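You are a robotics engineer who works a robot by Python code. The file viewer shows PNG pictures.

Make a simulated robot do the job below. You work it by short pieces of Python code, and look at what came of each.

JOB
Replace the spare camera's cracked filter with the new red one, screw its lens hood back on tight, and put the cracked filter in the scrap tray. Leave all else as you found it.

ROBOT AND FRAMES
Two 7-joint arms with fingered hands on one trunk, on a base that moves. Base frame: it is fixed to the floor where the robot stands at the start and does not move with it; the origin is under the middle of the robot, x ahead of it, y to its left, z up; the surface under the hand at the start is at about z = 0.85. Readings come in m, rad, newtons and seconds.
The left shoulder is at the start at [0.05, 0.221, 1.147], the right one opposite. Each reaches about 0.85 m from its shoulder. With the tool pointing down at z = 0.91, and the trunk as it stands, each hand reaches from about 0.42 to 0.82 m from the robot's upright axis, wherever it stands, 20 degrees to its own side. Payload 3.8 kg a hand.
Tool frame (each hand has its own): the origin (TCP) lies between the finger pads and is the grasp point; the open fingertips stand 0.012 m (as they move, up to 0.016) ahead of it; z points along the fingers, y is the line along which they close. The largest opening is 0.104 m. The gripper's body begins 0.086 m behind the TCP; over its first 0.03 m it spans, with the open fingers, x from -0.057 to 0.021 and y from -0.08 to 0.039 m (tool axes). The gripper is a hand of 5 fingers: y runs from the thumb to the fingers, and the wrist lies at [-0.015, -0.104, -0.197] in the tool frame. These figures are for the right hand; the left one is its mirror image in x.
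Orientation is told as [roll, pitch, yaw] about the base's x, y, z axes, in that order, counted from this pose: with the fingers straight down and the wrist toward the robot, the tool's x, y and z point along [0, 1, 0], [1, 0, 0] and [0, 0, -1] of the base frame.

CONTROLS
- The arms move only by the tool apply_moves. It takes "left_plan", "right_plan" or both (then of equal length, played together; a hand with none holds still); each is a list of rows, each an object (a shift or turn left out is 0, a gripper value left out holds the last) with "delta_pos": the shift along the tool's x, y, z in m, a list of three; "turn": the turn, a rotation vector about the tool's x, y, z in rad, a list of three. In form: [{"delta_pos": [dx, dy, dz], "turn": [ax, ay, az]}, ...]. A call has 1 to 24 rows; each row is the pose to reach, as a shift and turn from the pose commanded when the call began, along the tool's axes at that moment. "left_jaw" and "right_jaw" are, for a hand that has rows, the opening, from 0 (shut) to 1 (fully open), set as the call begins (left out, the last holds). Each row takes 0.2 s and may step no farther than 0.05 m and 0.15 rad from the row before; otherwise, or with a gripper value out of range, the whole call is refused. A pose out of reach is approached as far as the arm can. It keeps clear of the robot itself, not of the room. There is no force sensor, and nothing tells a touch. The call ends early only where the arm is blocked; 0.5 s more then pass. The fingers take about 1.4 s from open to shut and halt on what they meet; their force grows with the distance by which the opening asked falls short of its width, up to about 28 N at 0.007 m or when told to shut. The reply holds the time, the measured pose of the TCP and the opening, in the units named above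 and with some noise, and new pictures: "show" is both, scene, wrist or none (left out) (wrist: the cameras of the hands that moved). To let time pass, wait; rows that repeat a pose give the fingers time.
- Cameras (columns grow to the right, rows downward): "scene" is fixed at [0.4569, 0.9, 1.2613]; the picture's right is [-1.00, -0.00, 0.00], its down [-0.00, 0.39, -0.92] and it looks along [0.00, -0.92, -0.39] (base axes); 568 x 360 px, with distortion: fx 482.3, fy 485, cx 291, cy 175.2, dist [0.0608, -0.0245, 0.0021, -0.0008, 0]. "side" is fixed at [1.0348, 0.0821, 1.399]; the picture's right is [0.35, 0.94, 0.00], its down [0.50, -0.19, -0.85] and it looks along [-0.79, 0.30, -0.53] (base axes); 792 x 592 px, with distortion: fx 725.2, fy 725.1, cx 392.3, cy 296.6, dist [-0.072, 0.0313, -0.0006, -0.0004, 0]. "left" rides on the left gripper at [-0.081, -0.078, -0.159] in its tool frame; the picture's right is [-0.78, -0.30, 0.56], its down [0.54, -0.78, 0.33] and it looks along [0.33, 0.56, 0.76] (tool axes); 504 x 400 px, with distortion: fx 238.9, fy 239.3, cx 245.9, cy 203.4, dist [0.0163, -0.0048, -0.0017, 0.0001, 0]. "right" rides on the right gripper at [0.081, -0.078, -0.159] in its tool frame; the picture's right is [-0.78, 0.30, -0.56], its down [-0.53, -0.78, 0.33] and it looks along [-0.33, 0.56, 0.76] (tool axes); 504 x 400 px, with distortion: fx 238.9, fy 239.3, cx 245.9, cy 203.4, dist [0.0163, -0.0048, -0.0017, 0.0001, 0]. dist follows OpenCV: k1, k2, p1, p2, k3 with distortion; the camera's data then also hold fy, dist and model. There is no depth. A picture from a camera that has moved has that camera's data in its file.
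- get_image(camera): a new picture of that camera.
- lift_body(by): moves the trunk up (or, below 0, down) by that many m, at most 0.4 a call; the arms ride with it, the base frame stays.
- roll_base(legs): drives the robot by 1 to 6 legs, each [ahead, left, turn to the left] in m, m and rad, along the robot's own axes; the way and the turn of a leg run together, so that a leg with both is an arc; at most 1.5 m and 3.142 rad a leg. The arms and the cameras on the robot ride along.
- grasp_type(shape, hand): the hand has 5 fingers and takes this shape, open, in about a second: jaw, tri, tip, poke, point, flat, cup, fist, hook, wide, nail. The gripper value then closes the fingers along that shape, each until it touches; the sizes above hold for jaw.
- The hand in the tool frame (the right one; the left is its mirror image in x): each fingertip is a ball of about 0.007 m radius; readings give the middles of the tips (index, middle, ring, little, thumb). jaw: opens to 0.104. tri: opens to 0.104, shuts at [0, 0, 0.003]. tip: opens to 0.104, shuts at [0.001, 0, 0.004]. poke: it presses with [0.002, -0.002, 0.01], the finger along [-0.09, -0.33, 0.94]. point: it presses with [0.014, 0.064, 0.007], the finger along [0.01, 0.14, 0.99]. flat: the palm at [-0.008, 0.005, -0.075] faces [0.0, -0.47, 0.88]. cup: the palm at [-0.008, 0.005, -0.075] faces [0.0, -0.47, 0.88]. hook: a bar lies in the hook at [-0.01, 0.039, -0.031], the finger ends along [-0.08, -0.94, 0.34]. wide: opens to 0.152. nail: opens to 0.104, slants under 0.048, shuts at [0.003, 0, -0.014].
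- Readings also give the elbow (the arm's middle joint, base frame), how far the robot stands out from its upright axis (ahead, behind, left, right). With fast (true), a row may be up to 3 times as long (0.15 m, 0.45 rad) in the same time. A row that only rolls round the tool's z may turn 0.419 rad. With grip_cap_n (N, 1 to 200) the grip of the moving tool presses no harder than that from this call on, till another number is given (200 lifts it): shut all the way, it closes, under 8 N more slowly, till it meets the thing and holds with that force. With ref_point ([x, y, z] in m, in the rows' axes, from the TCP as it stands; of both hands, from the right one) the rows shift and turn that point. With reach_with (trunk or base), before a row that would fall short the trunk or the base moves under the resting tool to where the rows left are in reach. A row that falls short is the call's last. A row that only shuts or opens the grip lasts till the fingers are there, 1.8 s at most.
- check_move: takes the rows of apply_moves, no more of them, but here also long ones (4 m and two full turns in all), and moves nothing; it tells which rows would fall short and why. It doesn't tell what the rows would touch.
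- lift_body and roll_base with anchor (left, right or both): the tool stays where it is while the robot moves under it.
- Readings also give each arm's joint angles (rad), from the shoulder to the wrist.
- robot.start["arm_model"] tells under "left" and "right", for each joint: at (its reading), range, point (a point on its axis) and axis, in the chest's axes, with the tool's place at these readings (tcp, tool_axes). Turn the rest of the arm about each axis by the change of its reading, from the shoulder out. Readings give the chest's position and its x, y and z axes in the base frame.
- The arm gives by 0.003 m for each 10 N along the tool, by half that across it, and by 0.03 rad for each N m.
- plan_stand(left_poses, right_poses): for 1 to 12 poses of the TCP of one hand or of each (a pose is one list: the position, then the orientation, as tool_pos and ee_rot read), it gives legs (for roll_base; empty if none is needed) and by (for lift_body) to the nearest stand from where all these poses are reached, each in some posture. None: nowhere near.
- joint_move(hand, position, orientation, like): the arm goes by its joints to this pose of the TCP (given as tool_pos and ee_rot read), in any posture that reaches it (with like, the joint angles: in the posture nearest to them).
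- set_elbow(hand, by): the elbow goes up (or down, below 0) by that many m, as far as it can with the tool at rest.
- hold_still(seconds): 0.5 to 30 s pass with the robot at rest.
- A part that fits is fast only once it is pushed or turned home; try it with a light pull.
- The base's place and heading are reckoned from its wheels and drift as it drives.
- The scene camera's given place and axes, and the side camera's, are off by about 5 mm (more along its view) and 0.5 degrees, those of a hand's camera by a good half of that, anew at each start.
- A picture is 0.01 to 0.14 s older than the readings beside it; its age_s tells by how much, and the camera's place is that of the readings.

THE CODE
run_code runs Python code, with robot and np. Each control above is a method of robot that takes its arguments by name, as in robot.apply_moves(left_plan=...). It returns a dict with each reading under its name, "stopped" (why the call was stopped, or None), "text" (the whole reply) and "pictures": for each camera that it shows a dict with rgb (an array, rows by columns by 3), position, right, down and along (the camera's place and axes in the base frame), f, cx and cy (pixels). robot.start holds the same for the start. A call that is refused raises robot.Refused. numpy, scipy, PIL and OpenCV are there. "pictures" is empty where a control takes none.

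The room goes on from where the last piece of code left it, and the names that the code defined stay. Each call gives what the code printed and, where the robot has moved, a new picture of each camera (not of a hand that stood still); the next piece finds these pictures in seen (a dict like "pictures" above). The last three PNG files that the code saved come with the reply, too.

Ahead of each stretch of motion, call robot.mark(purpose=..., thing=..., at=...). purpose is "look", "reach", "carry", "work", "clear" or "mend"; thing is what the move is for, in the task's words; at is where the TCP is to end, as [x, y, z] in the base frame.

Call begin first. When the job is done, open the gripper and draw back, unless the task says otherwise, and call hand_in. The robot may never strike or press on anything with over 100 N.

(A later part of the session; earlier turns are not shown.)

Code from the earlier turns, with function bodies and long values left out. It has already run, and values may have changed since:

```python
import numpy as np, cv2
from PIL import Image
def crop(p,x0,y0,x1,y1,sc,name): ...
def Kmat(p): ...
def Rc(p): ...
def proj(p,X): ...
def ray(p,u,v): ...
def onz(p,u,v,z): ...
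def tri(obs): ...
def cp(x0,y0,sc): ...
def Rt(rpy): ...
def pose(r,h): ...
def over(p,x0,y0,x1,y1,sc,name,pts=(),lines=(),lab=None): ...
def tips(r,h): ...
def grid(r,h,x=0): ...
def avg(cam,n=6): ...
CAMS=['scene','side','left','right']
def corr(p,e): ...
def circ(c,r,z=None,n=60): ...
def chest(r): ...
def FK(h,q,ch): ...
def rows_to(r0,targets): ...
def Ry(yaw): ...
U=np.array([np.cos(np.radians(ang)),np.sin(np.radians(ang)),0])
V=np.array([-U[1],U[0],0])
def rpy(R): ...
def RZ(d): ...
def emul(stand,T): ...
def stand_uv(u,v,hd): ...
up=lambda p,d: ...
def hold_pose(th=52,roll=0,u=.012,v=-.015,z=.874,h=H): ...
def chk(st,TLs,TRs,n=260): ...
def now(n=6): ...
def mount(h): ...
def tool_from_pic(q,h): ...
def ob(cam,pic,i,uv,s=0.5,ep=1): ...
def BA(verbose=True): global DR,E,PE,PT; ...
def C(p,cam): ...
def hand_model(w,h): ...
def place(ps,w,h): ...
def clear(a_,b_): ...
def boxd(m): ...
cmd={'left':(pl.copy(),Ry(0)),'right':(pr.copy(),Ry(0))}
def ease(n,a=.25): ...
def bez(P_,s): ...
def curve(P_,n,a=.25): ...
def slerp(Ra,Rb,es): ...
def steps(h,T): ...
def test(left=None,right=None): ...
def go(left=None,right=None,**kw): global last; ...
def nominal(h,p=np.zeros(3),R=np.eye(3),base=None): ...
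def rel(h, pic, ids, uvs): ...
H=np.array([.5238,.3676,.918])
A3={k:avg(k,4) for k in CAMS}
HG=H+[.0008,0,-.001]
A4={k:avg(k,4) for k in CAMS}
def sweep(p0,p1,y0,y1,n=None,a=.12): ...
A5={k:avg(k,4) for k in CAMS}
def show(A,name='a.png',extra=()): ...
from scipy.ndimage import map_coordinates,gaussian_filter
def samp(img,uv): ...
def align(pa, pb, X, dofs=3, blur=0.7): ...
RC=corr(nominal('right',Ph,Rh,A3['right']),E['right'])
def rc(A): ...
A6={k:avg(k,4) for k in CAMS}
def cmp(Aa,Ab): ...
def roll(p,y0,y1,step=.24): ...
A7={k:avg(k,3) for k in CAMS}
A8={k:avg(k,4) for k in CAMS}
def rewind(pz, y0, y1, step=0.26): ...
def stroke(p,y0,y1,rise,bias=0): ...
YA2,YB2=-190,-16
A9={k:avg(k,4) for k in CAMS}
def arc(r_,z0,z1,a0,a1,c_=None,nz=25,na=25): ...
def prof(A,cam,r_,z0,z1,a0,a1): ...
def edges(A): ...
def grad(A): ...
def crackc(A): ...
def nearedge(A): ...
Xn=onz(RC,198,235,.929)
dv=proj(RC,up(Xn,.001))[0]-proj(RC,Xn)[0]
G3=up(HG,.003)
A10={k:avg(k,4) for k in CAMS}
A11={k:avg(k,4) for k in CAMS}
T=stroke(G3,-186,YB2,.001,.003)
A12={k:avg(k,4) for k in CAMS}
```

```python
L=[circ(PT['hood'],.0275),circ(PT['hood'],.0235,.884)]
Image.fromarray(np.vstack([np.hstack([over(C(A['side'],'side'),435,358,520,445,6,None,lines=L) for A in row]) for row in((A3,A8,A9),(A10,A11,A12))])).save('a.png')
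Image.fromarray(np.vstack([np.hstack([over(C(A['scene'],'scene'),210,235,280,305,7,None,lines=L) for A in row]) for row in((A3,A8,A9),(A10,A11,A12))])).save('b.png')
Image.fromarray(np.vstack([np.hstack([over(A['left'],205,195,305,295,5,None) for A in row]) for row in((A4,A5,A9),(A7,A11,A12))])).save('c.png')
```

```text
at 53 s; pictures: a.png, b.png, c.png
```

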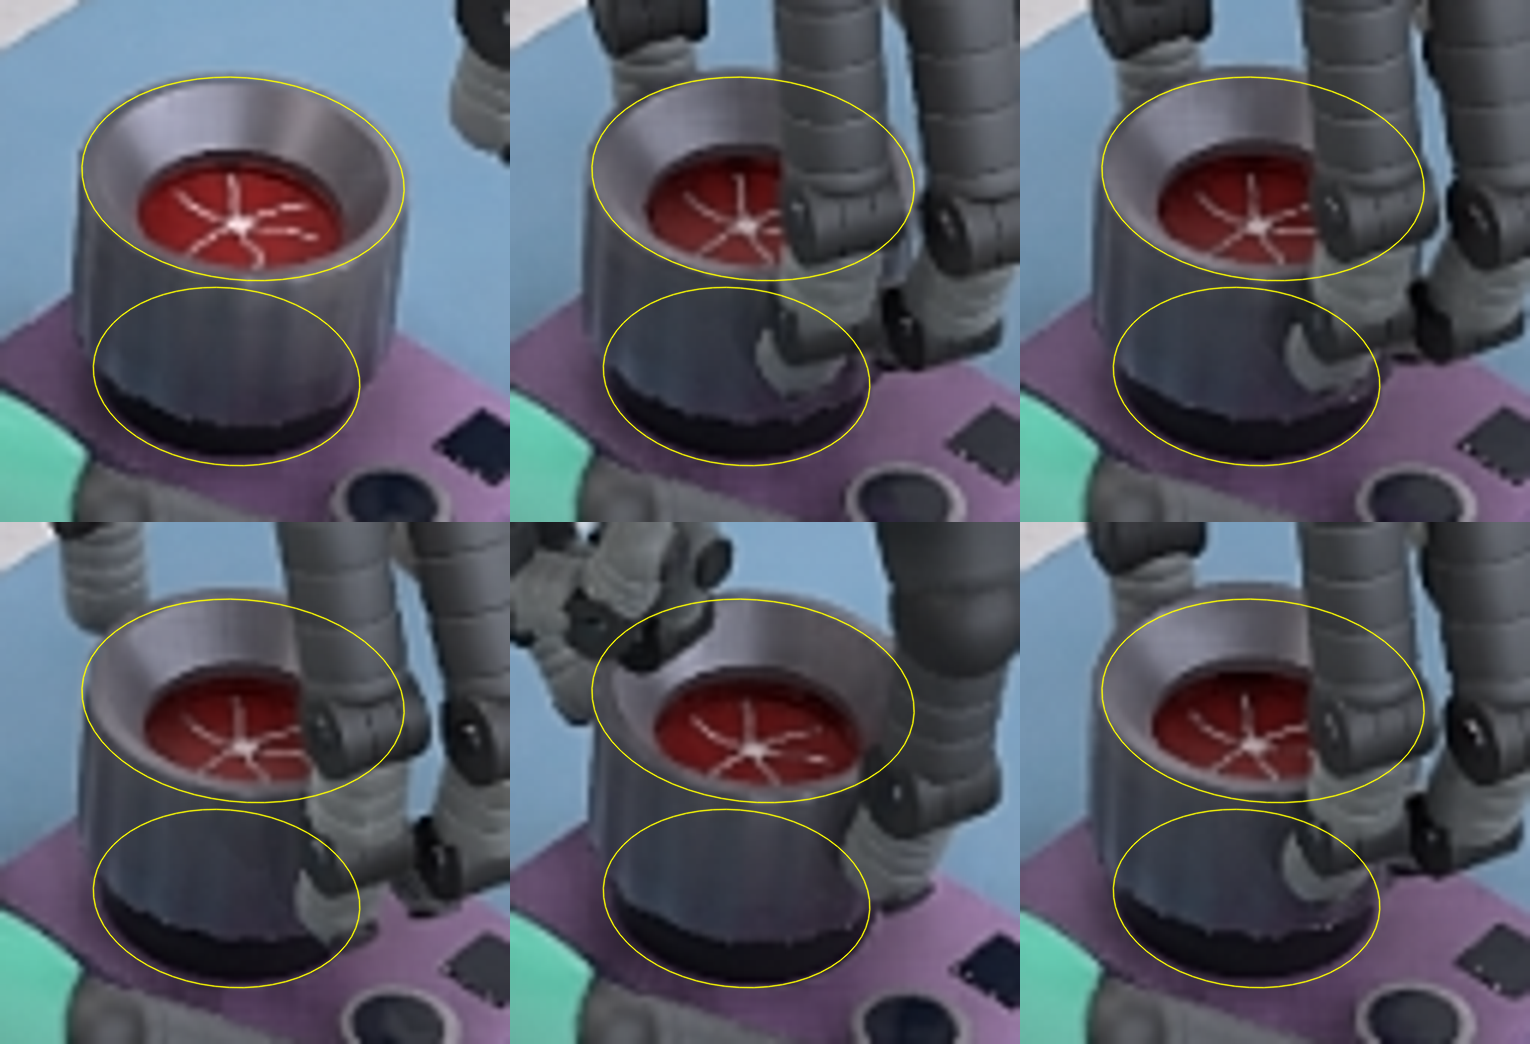

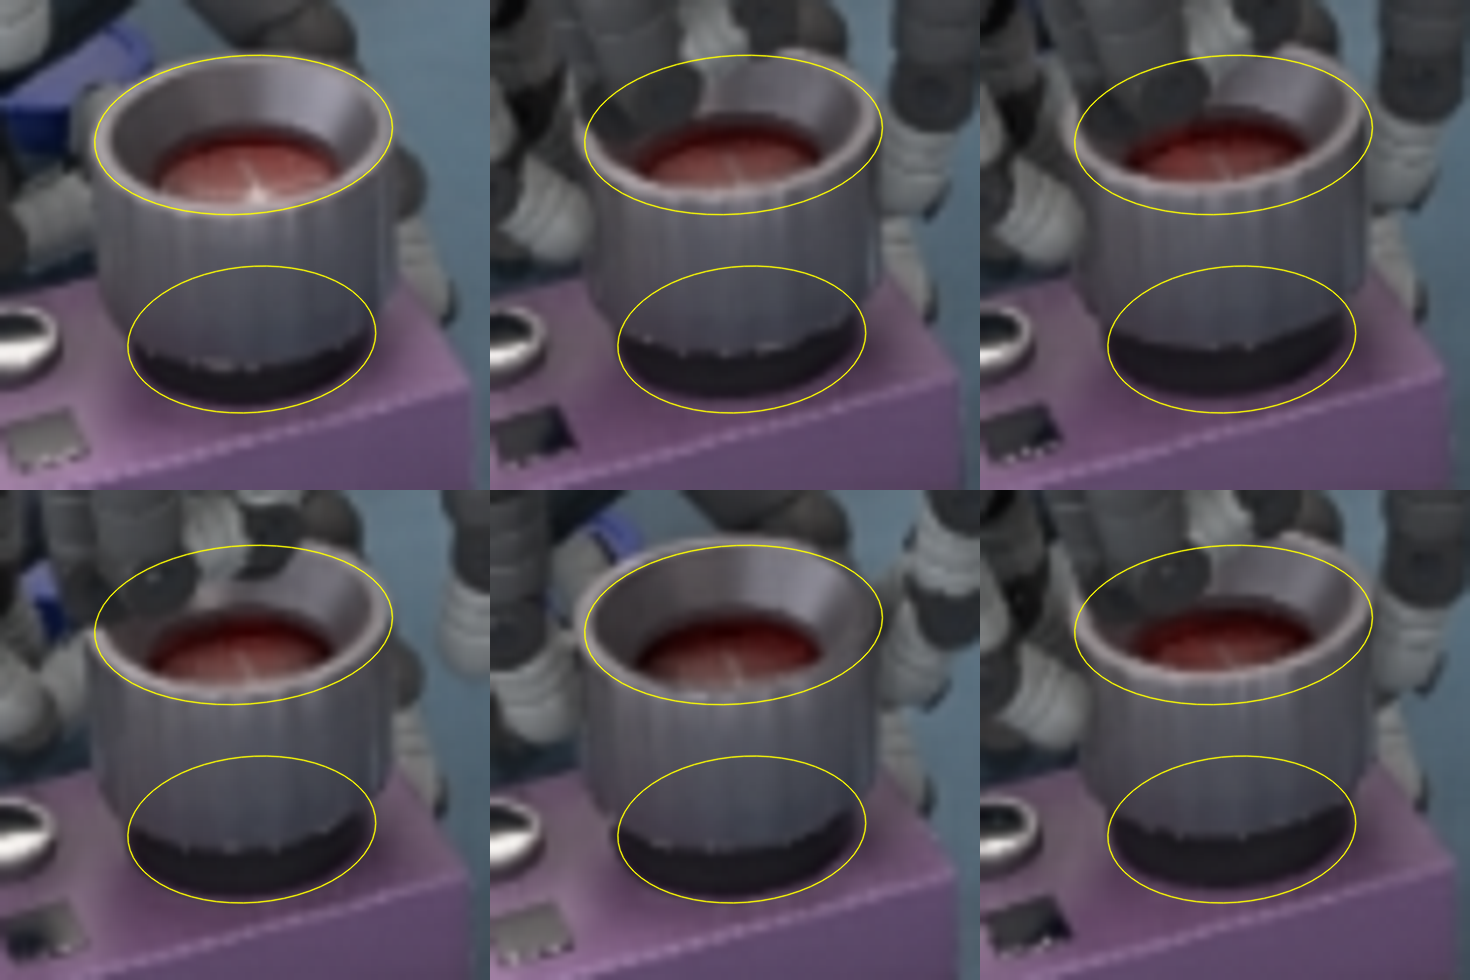

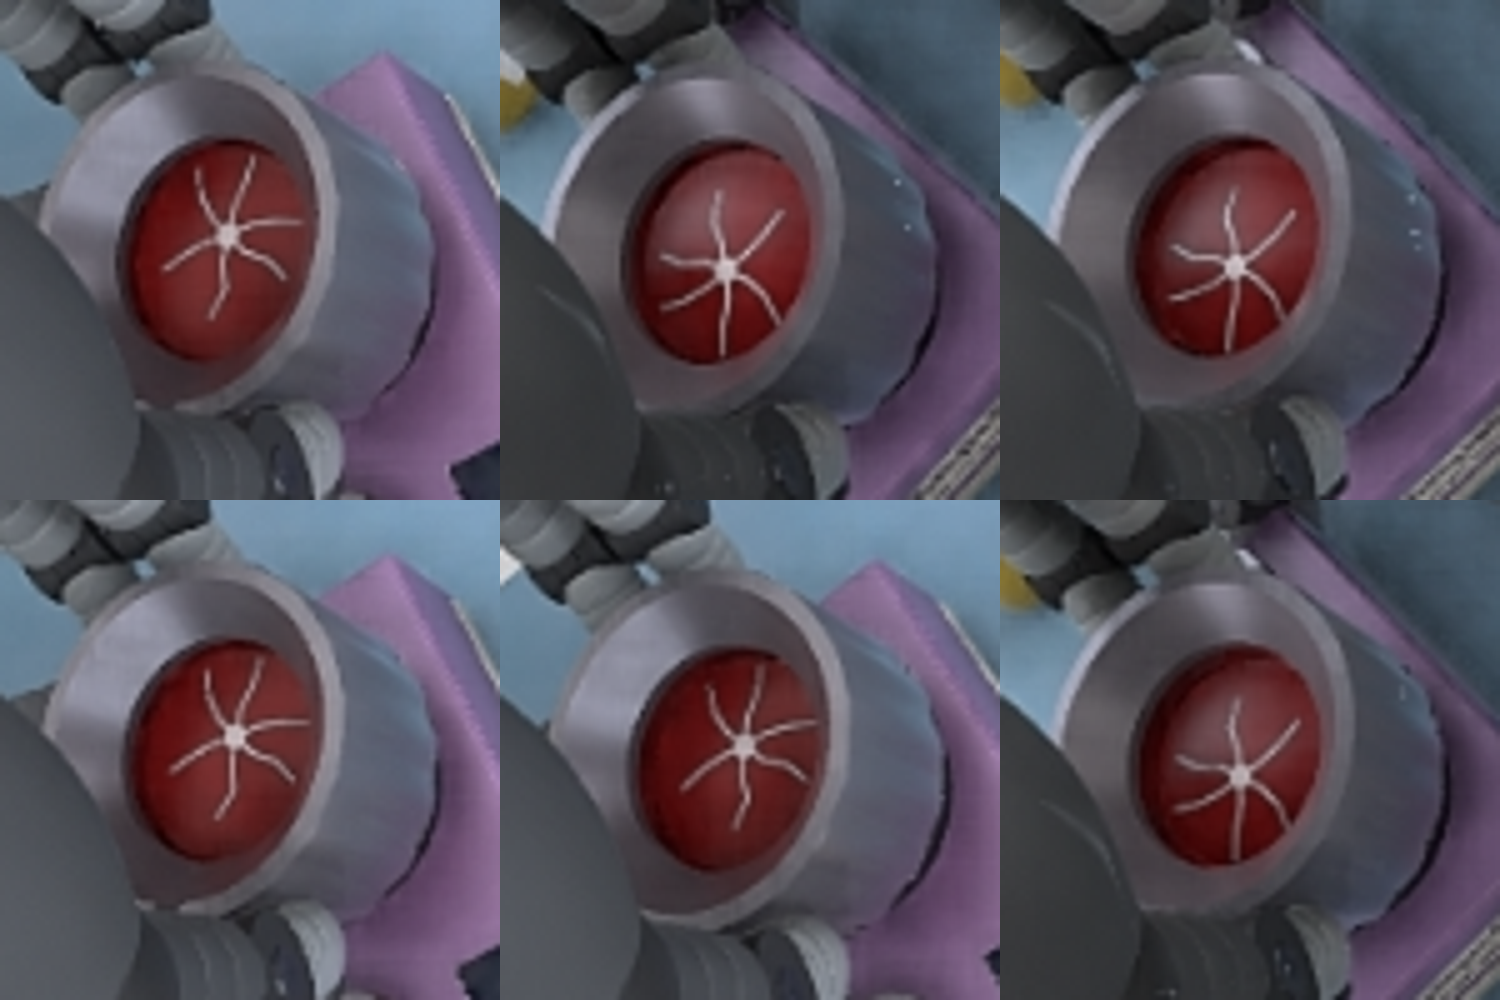

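```python
HG=HG+[.0003,.0007,0]
G4=up(HG,.0035)
robot.mark(purpose="reach",thing="lens hood (new grip for the next stroke)",at=G4.round(3).tolist())
go(left=[cmd['left']],left_jaw=0.70)
A13={k:avg(k,4) for k in CAMS}
go(left=rewind(G4,YB2,-186))
go(left=[cmd['left']],left_jaw=0.0);print(last['left_fingertips'])
A14={k:avg(k,4) for k in CAMS}
T=stroke(G4,-186,YB2,.001,.003)
robot.mark(purpose="work",thing="lens hood (unscrew)",at=T[-1][0].round(3).tolist())
go(left=T);print(last['left_fingertips'])
A15={k:avg(k,4) for k in CAMS}
def strip(As,name='a.png'):
    L=[circ(PT['hood'],.0275),circ(PT['hood'],.0235,.884)]
    r1=np.hstack([over(C(A['side'],'side'),435,353,520,445,6,None,lines=L) for A in As])
    r2=np.hstack([over(C(A['scene'],'scene'),203,228,288,305,6,None,lines=L) for A in As])
    r3=np.hstack([over(rc(A),140,160,267,290,4,None) for A in As]);w=min(r1.shape[1],r3.shape[1])
    Image.fromarray(np.vstack([r1[:,:w],r2[:,:w],r3[:,:w]])).save(name)
strip([A13,A14,A15])
```

```text
left pos [0.5235 0.3681 0.9259] err mm [-1.1  0.5  1.9] rot err [-0.003 -0.004  0.001] w 0.0746
right pos [0.5416 0.3505 0.8725] err mm [-1.4 -0.9  2. ] rot err [ 0.006 -0.007  0.003] w 0.0893
t 54.6 stopped None
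left pos [0.5243 0.3686 0.9213] err mm [-0.6  0.3  0.8] rot err [-0.003  0.001 -0.001] w 0.0745
right pos [0.5418 0.3503 0.8723] err mm [-1.2 -1.1  1.8] rot err [ 0.007 -0.004  0.   ] w 0.0891
t 57.4 stopped None
left pos [0.523  0.3683 0.9214] err mm [-1.9  0.   0.9] rot err [0.    0.    0.002] w 0.0493
right pos [0.5419 0.3504 0.8723] err mm [-1.1 -1.   1.8] rot err [ 0.007 -0.004  0.   ] w 0.0888
t 58.9 stopped None
[[-0.0095, 0.0324, 0.0039], [0.0091, 0.0314, 0.0027], [0.0258, -0.0065, -0.0578], [0.0366, -0.0082, -0.0636], [0.0009, -0.0336, 0.0025]]
left pos [0.5255 0.3693 0.9242] err mm [ 0.6  1.  -0.3] rot err [-0.003  0.004  0.001] w 0.0424
right pos [0.543  0.3498 0.8716] err mm [-0.  -1.6  1.1] rot err [ 0.006 -0.004  0.001] w 0.0892
t 63.9 stopped None
[[-0.0087, 0.0305, 0.0041], [0.0091, 0.0315, 0.0037], [0.0252, -0.0051, -0.0649], [0.0372, -0.0056, -0.0698], [0.0006, -0.0333, 0.0031]]
at 64 s; pictures: scene, side, a.png
```

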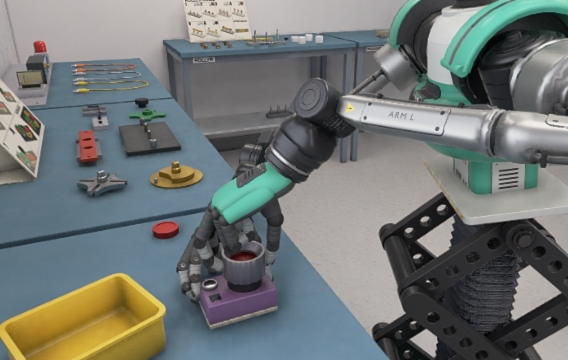

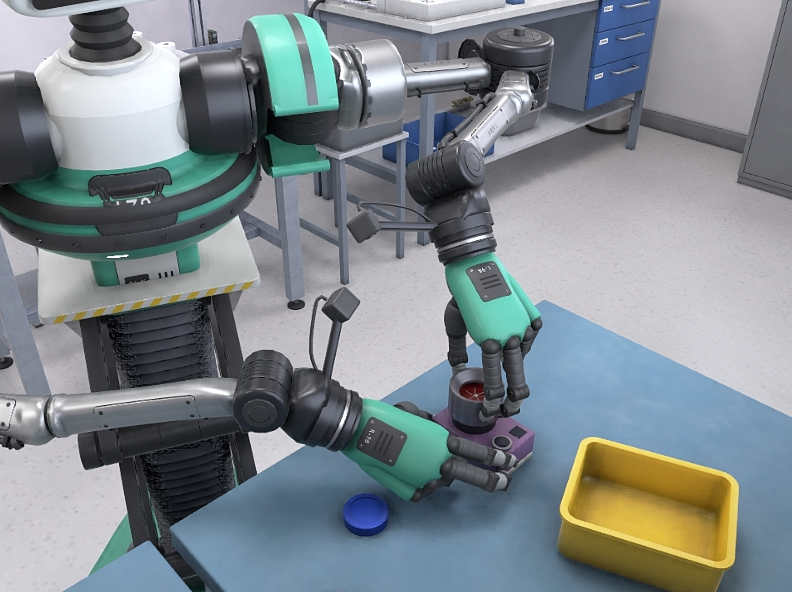

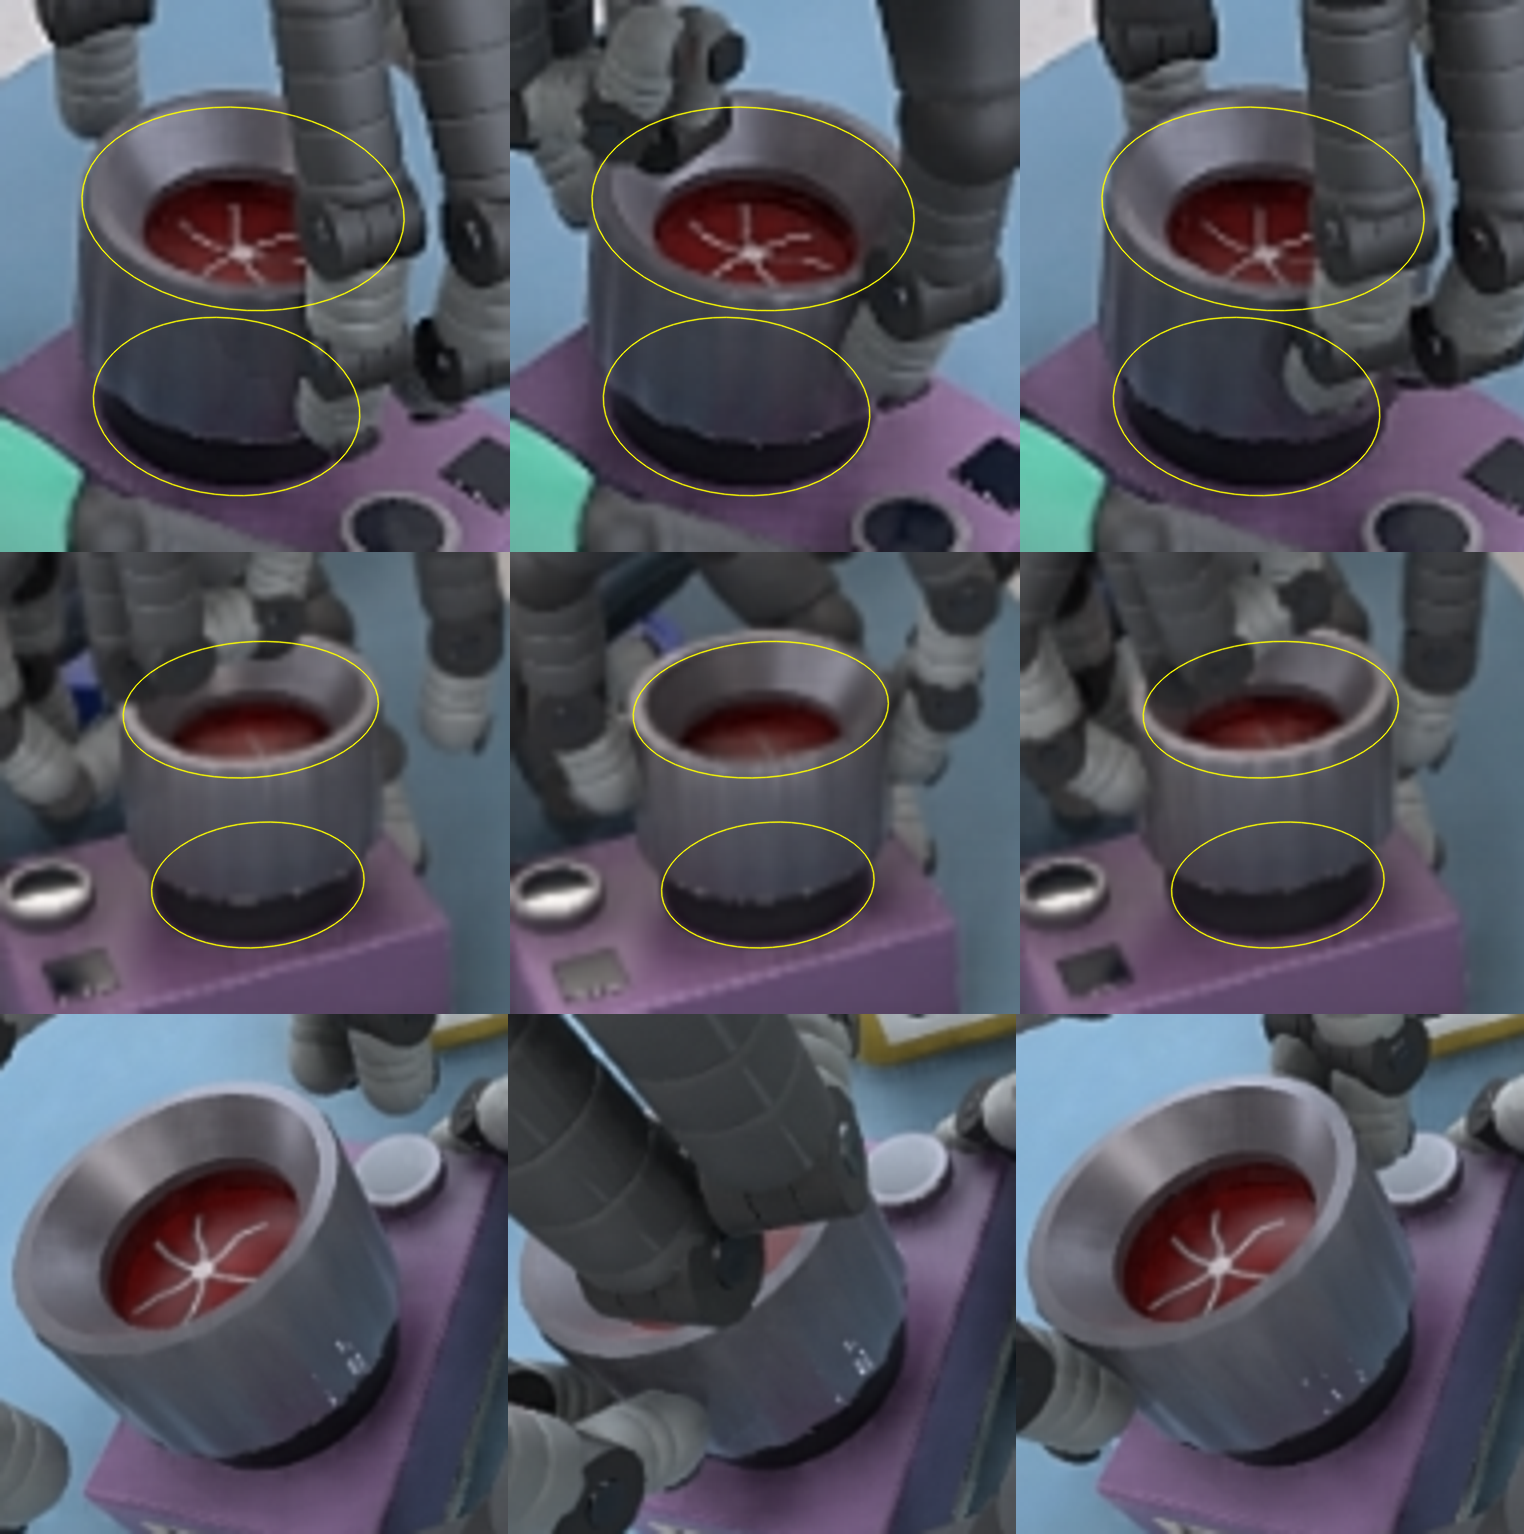

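```python
def unscrew(G):
    robot.mark(purpose="reach",thing="lens hood (new grip for the next stroke)",at=G.round(3).tolist())
    go(left=[cmd['left']],left_jaw=0.70)
    a1={k:avg(k,4) for k in CAMS}
    go(left=rewind(G,YB2,-186))
    go(left=[cmd['left']],left_jaw=0.0);print(last['left_fingertips'])
    a2={k:avg(k,4) for k in CAMS}
    T=stroke(G,-186,YB2,.001,.003)
    robot.mark(purpose="work",thing="lens hood (unscrew)",at=T[-1][0].round(3).tolist())
    go(left=T);print(last['left_fingertips'])
    a3={k:avg(k,4) for k in CAMS};strip([a1,a2,a3]);return a1,a2,a3
G5=up(HG,.0043)
A16,A17,A18=unscrew(G5)
```

```text
left pos [0.5246 0.3682 0.9264] err mm [-0.3 -0.1  1.9] rot err [-0.003  0.003  0.   ] w 0.0749
right pos [0.5427 0.3499 0.8712] err mm [-0.3 -1.5  0.7] rot err [ 0.006 -0.006  0.002] w 0.0892
t 65.4 stopped None
left pos [0.5234 0.3681 0.9222] err mm [-1.5 -0.2  0.9] rot err [-0.004 -0.    -0.002] w 0.0749
right pos [0.5426 0.35   0.8713] err mm [-0.4 -1.4  0.8] rot err [ 0.007 -0.005  0.002] w 0.0893
t 68.3 stopped None
left pos [0.5239 0.3682 0.9218] err mm [-1.  -0.1  0.5] rot err [-0.003  0.002  0.003] w 0.0438
right pos [0.5428 0.35   0.8714] err mm [-0.2 -1.4  0.9] rot err [ 0.007 -0.004  0.002] w 0.0893
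t 70.5 stopped None
[[-0.0087, 0.0311, 0.0046], [0.0085, 0.0307, 0.0042], [0.0247, -0.0065, -0.0623], [0.0356, -0.0077, -0.0671], [-0.0003, -0.0333, 0.0033]]
left pos [0.5258 0.3697 0.9249] err mm [ 0.9  1.4 -0.4] rot err [-0.005 -0.002 -0.002] w 0.0427
right pos [0.5432 0.3497 0.8714] err mm [ 0.2 -1.7  0.9] rot err [ 0.005 -0.003  0.002] w 0.0894
t 75.4 stopped None
[[-0.0087, 0.0311, 0.0046], [0.0088, 0.0297, 0.0033], [0.0254, -0.0038, -0.0661], [0.037, -0.005, -0.0701], [-0.0015, -0.034, 0.0027]]
at 75 s; pictures: scene, side, a.png
```

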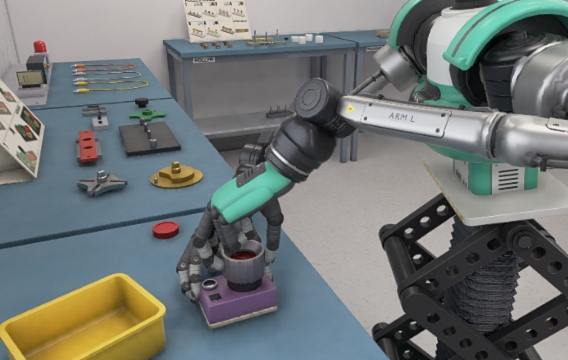

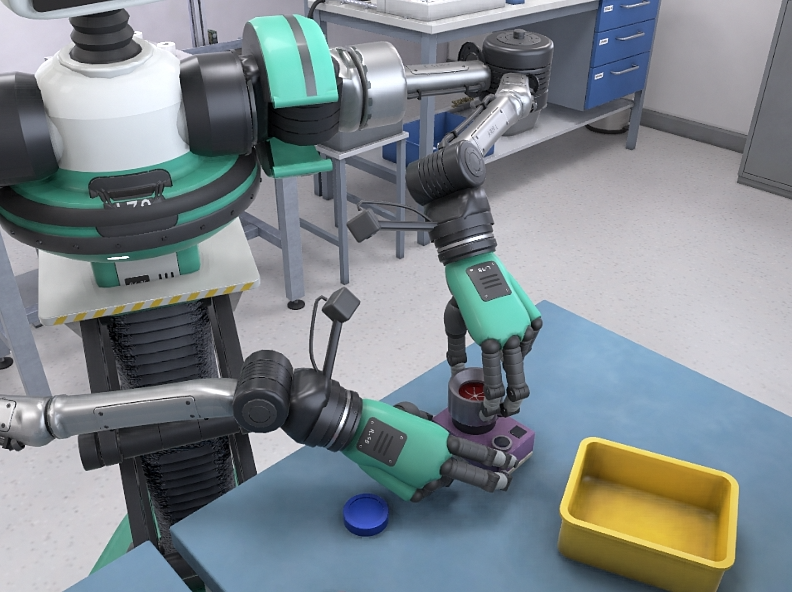

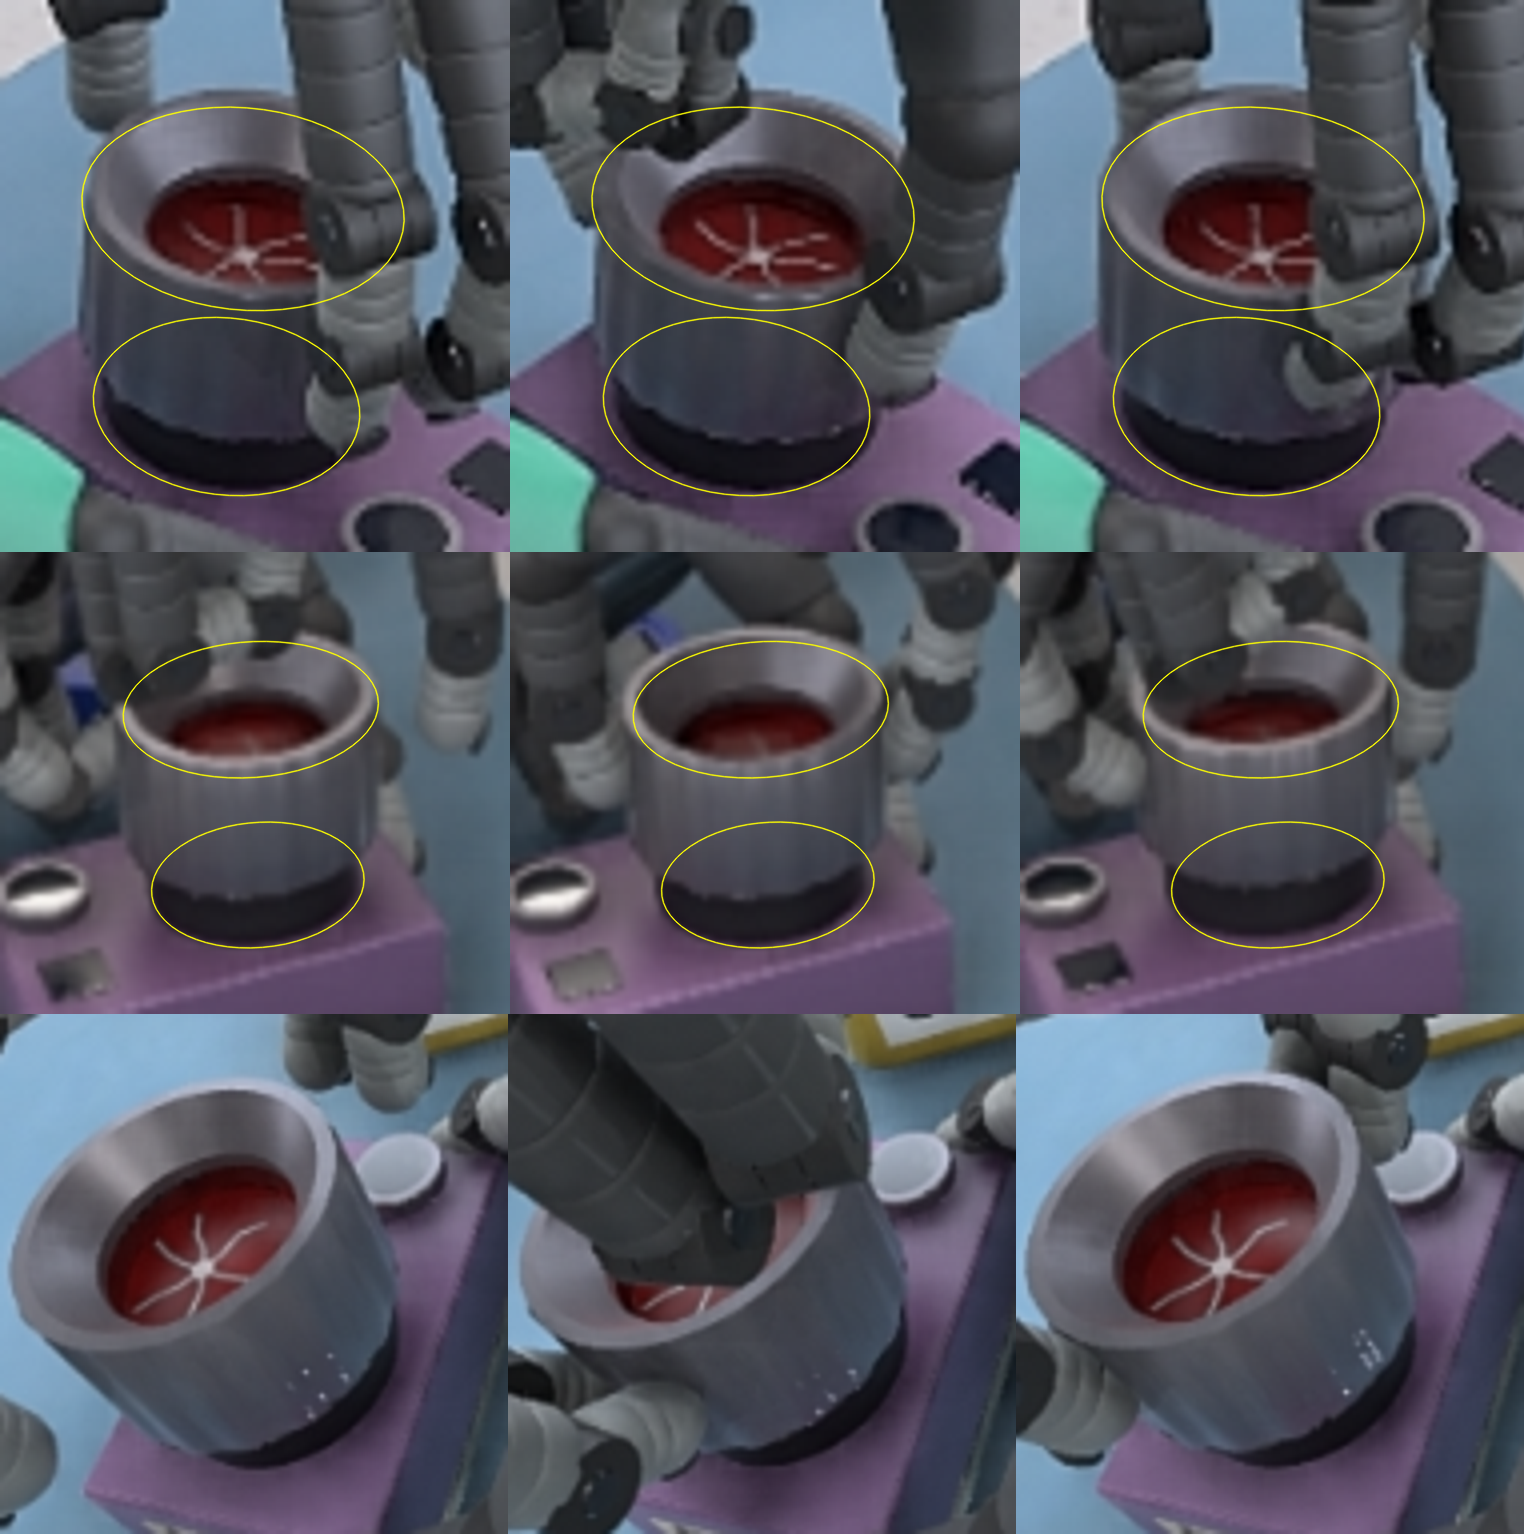

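```python
HG=HG+[.0003,0,0]
G6=up(HG,.0051)
A19,A20,A21=unscrew(G6)
print(last['chest position'],last['trunk travel left (down, up)'],last['left_joint angles'],last['right_joint angles'])
```

```text
left pos [0.5251 0.3675 0.9259] err mm [ 0.2 -0.8  0.6] rot err [-0.005 -0.005 -0.006] w 0.0746
right pos [0.543  0.3503 0.8724] err mm [-0.  -1.1  1.9] rot err [ 0.007 -0.003  0.003] w 0.0892
t 76.9 stopped None
left pos [0.5253 0.3686 0.9247] err mm [0.1 0.3 2.6] rot err [-0.003 -0.002  0.002] w 0.0746
right pos [0.5429 0.3502 0.8722] err mm [-0.1 -1.2  1.7] rot err [ 0.007 -0.003  0.003] w 0.0895
t 79.7 stopped None
left pos [0.5251 0.3687 0.9244] err mm [-0.1  0.4  2.3] rot err [ 0.001 -0.001  0.003] w 0.0495
right pos [0.543  0.3502 0.8723] err mm [-0.  -1.2  1.8] rot err [ 0.006 -0.004  0.   ] w 0.0895
t 81.2 stopped None
[[-0.0084, 0.033, 0.0039], [0.008, 0.0316, 0.005], [0.0251, -0.0074, -0.0577], [0.0358, -0.0076, -0.0645], [0.0001, -0.0335, 0.0031]]
left pos [0.5256 0.3682 0.9275] err mm [ 0.4 -0.1  1.4] rot err [-0.001 -0.004 -0.001] w 0.0429
right pos [0.5429 0.3501 0.8726] err mm [-0.1 -1.3  2.1] rot err [ 0.004 -0.007  0.003] w 0.0896
t 86.5 stopped None
[[-0.0095, 0.032, 0.0036], [0.0085, 0.0313, 0.0043], [0.0254, -0.0043, -0.0662], [0.0371, -0.0051, -0.0716], [0.0008, -0.0328, 0.0023]]
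[0.1234, 0.0703, 1.1427] [-0.219, 0.238] [1.309, 1.658, -1.213, 2.454, 0.99, -1.148, 1.073] [1.009, 0.099, -1.269, 1.529, -2.374, 0.621, -1.93]
at 86 s; pictures: scene, side, a.png
```

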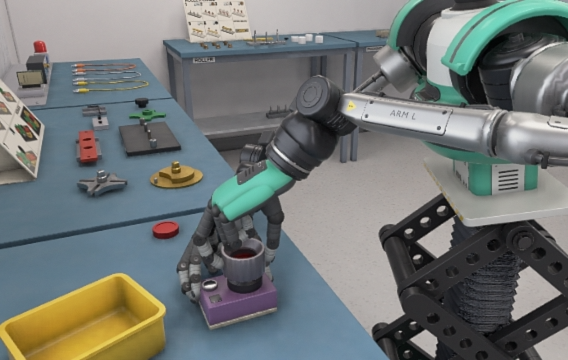

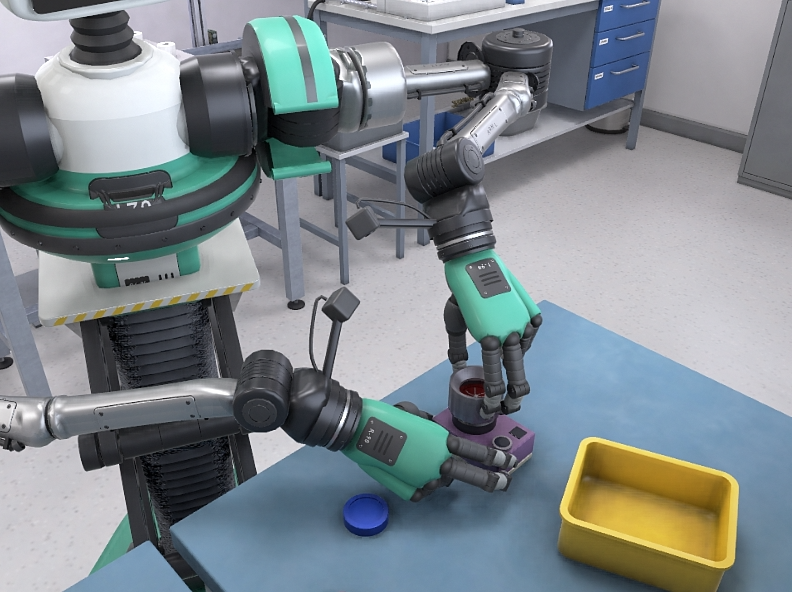

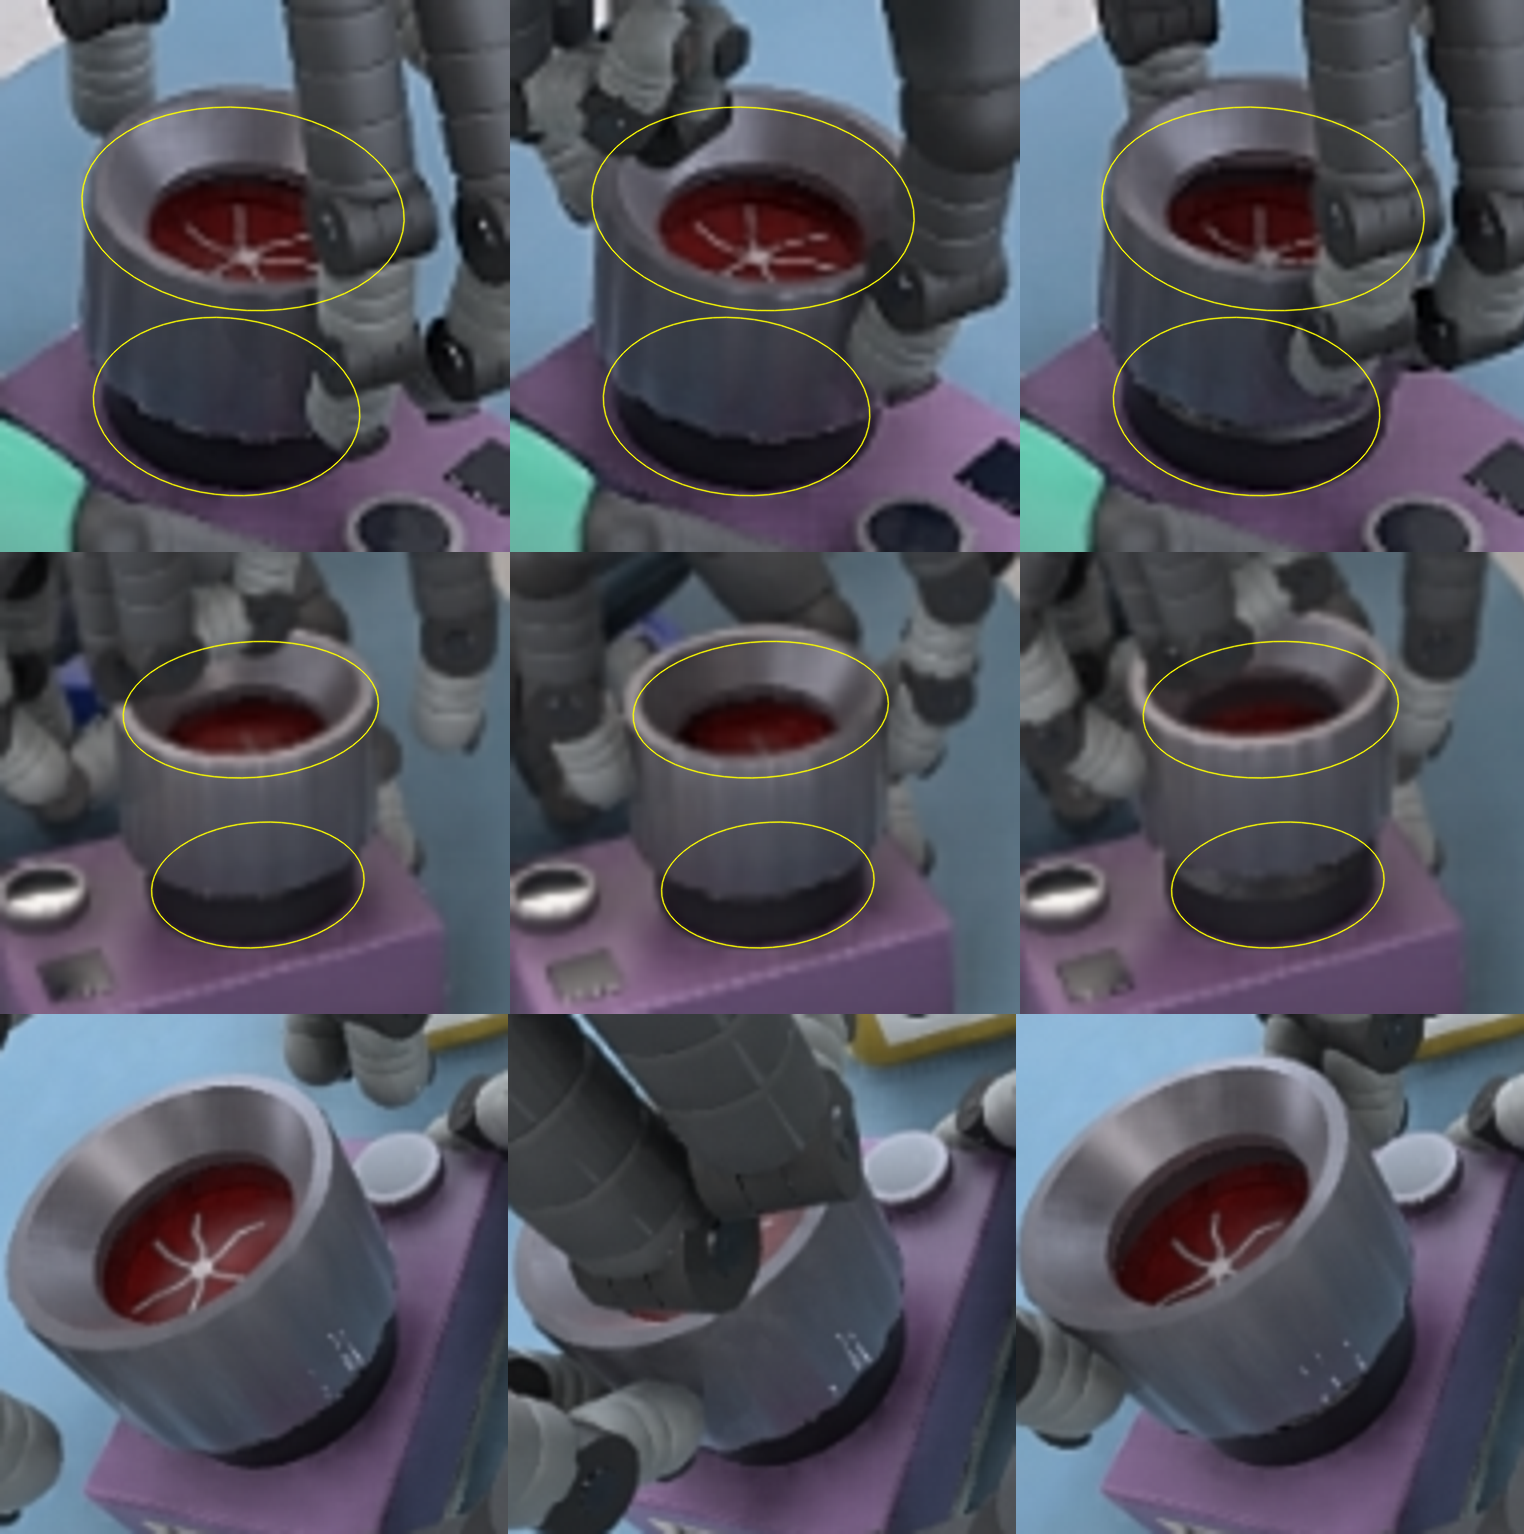

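```python
p0,Rl=cmd['left'];PFREE=p0.copy()
PARK=H+U*.03+V*.115
robot.mark(purpose="carry",thing="lens hood",at=[round(PARK[0],3),round(PARK[1],3),0.875])
go(left=[(up(p0,d),Rl) for d in(.003,.008,.015,.024,.033,.038)])
A22={k:avg(k,6) for k in CAMS}
L=[circ(PT['hood']+[.0013,.0007,0],.022,.917),circ(PT['hood']+[.0013,.0007,0],.0225,.884)]
over(C(A22['side'],'side'),425,320,535,450,8,'a.png',lines=[])
over(C(A22['scene'],'scene'),200,200,290,310,9,'b.png',lines=[])
over(rc(A22),110,100,280,300,5,'c.png')
```

```text
left pos [0.5254 0.3673 0.9651] err mm [ 0.2 -1.   1. ] rot err [-0.001  0.004 -0.002] w 0.0429
right pos [0.5431 0.3499 0.8727] err mm [ 0.1 -1.5  2.2] rot err [ 0.006 -0.004  0.002] w 0.0908
t 88.1 stopped None
at 88 s; pictures: scene, left, side, a.png, b.png, c.png
```

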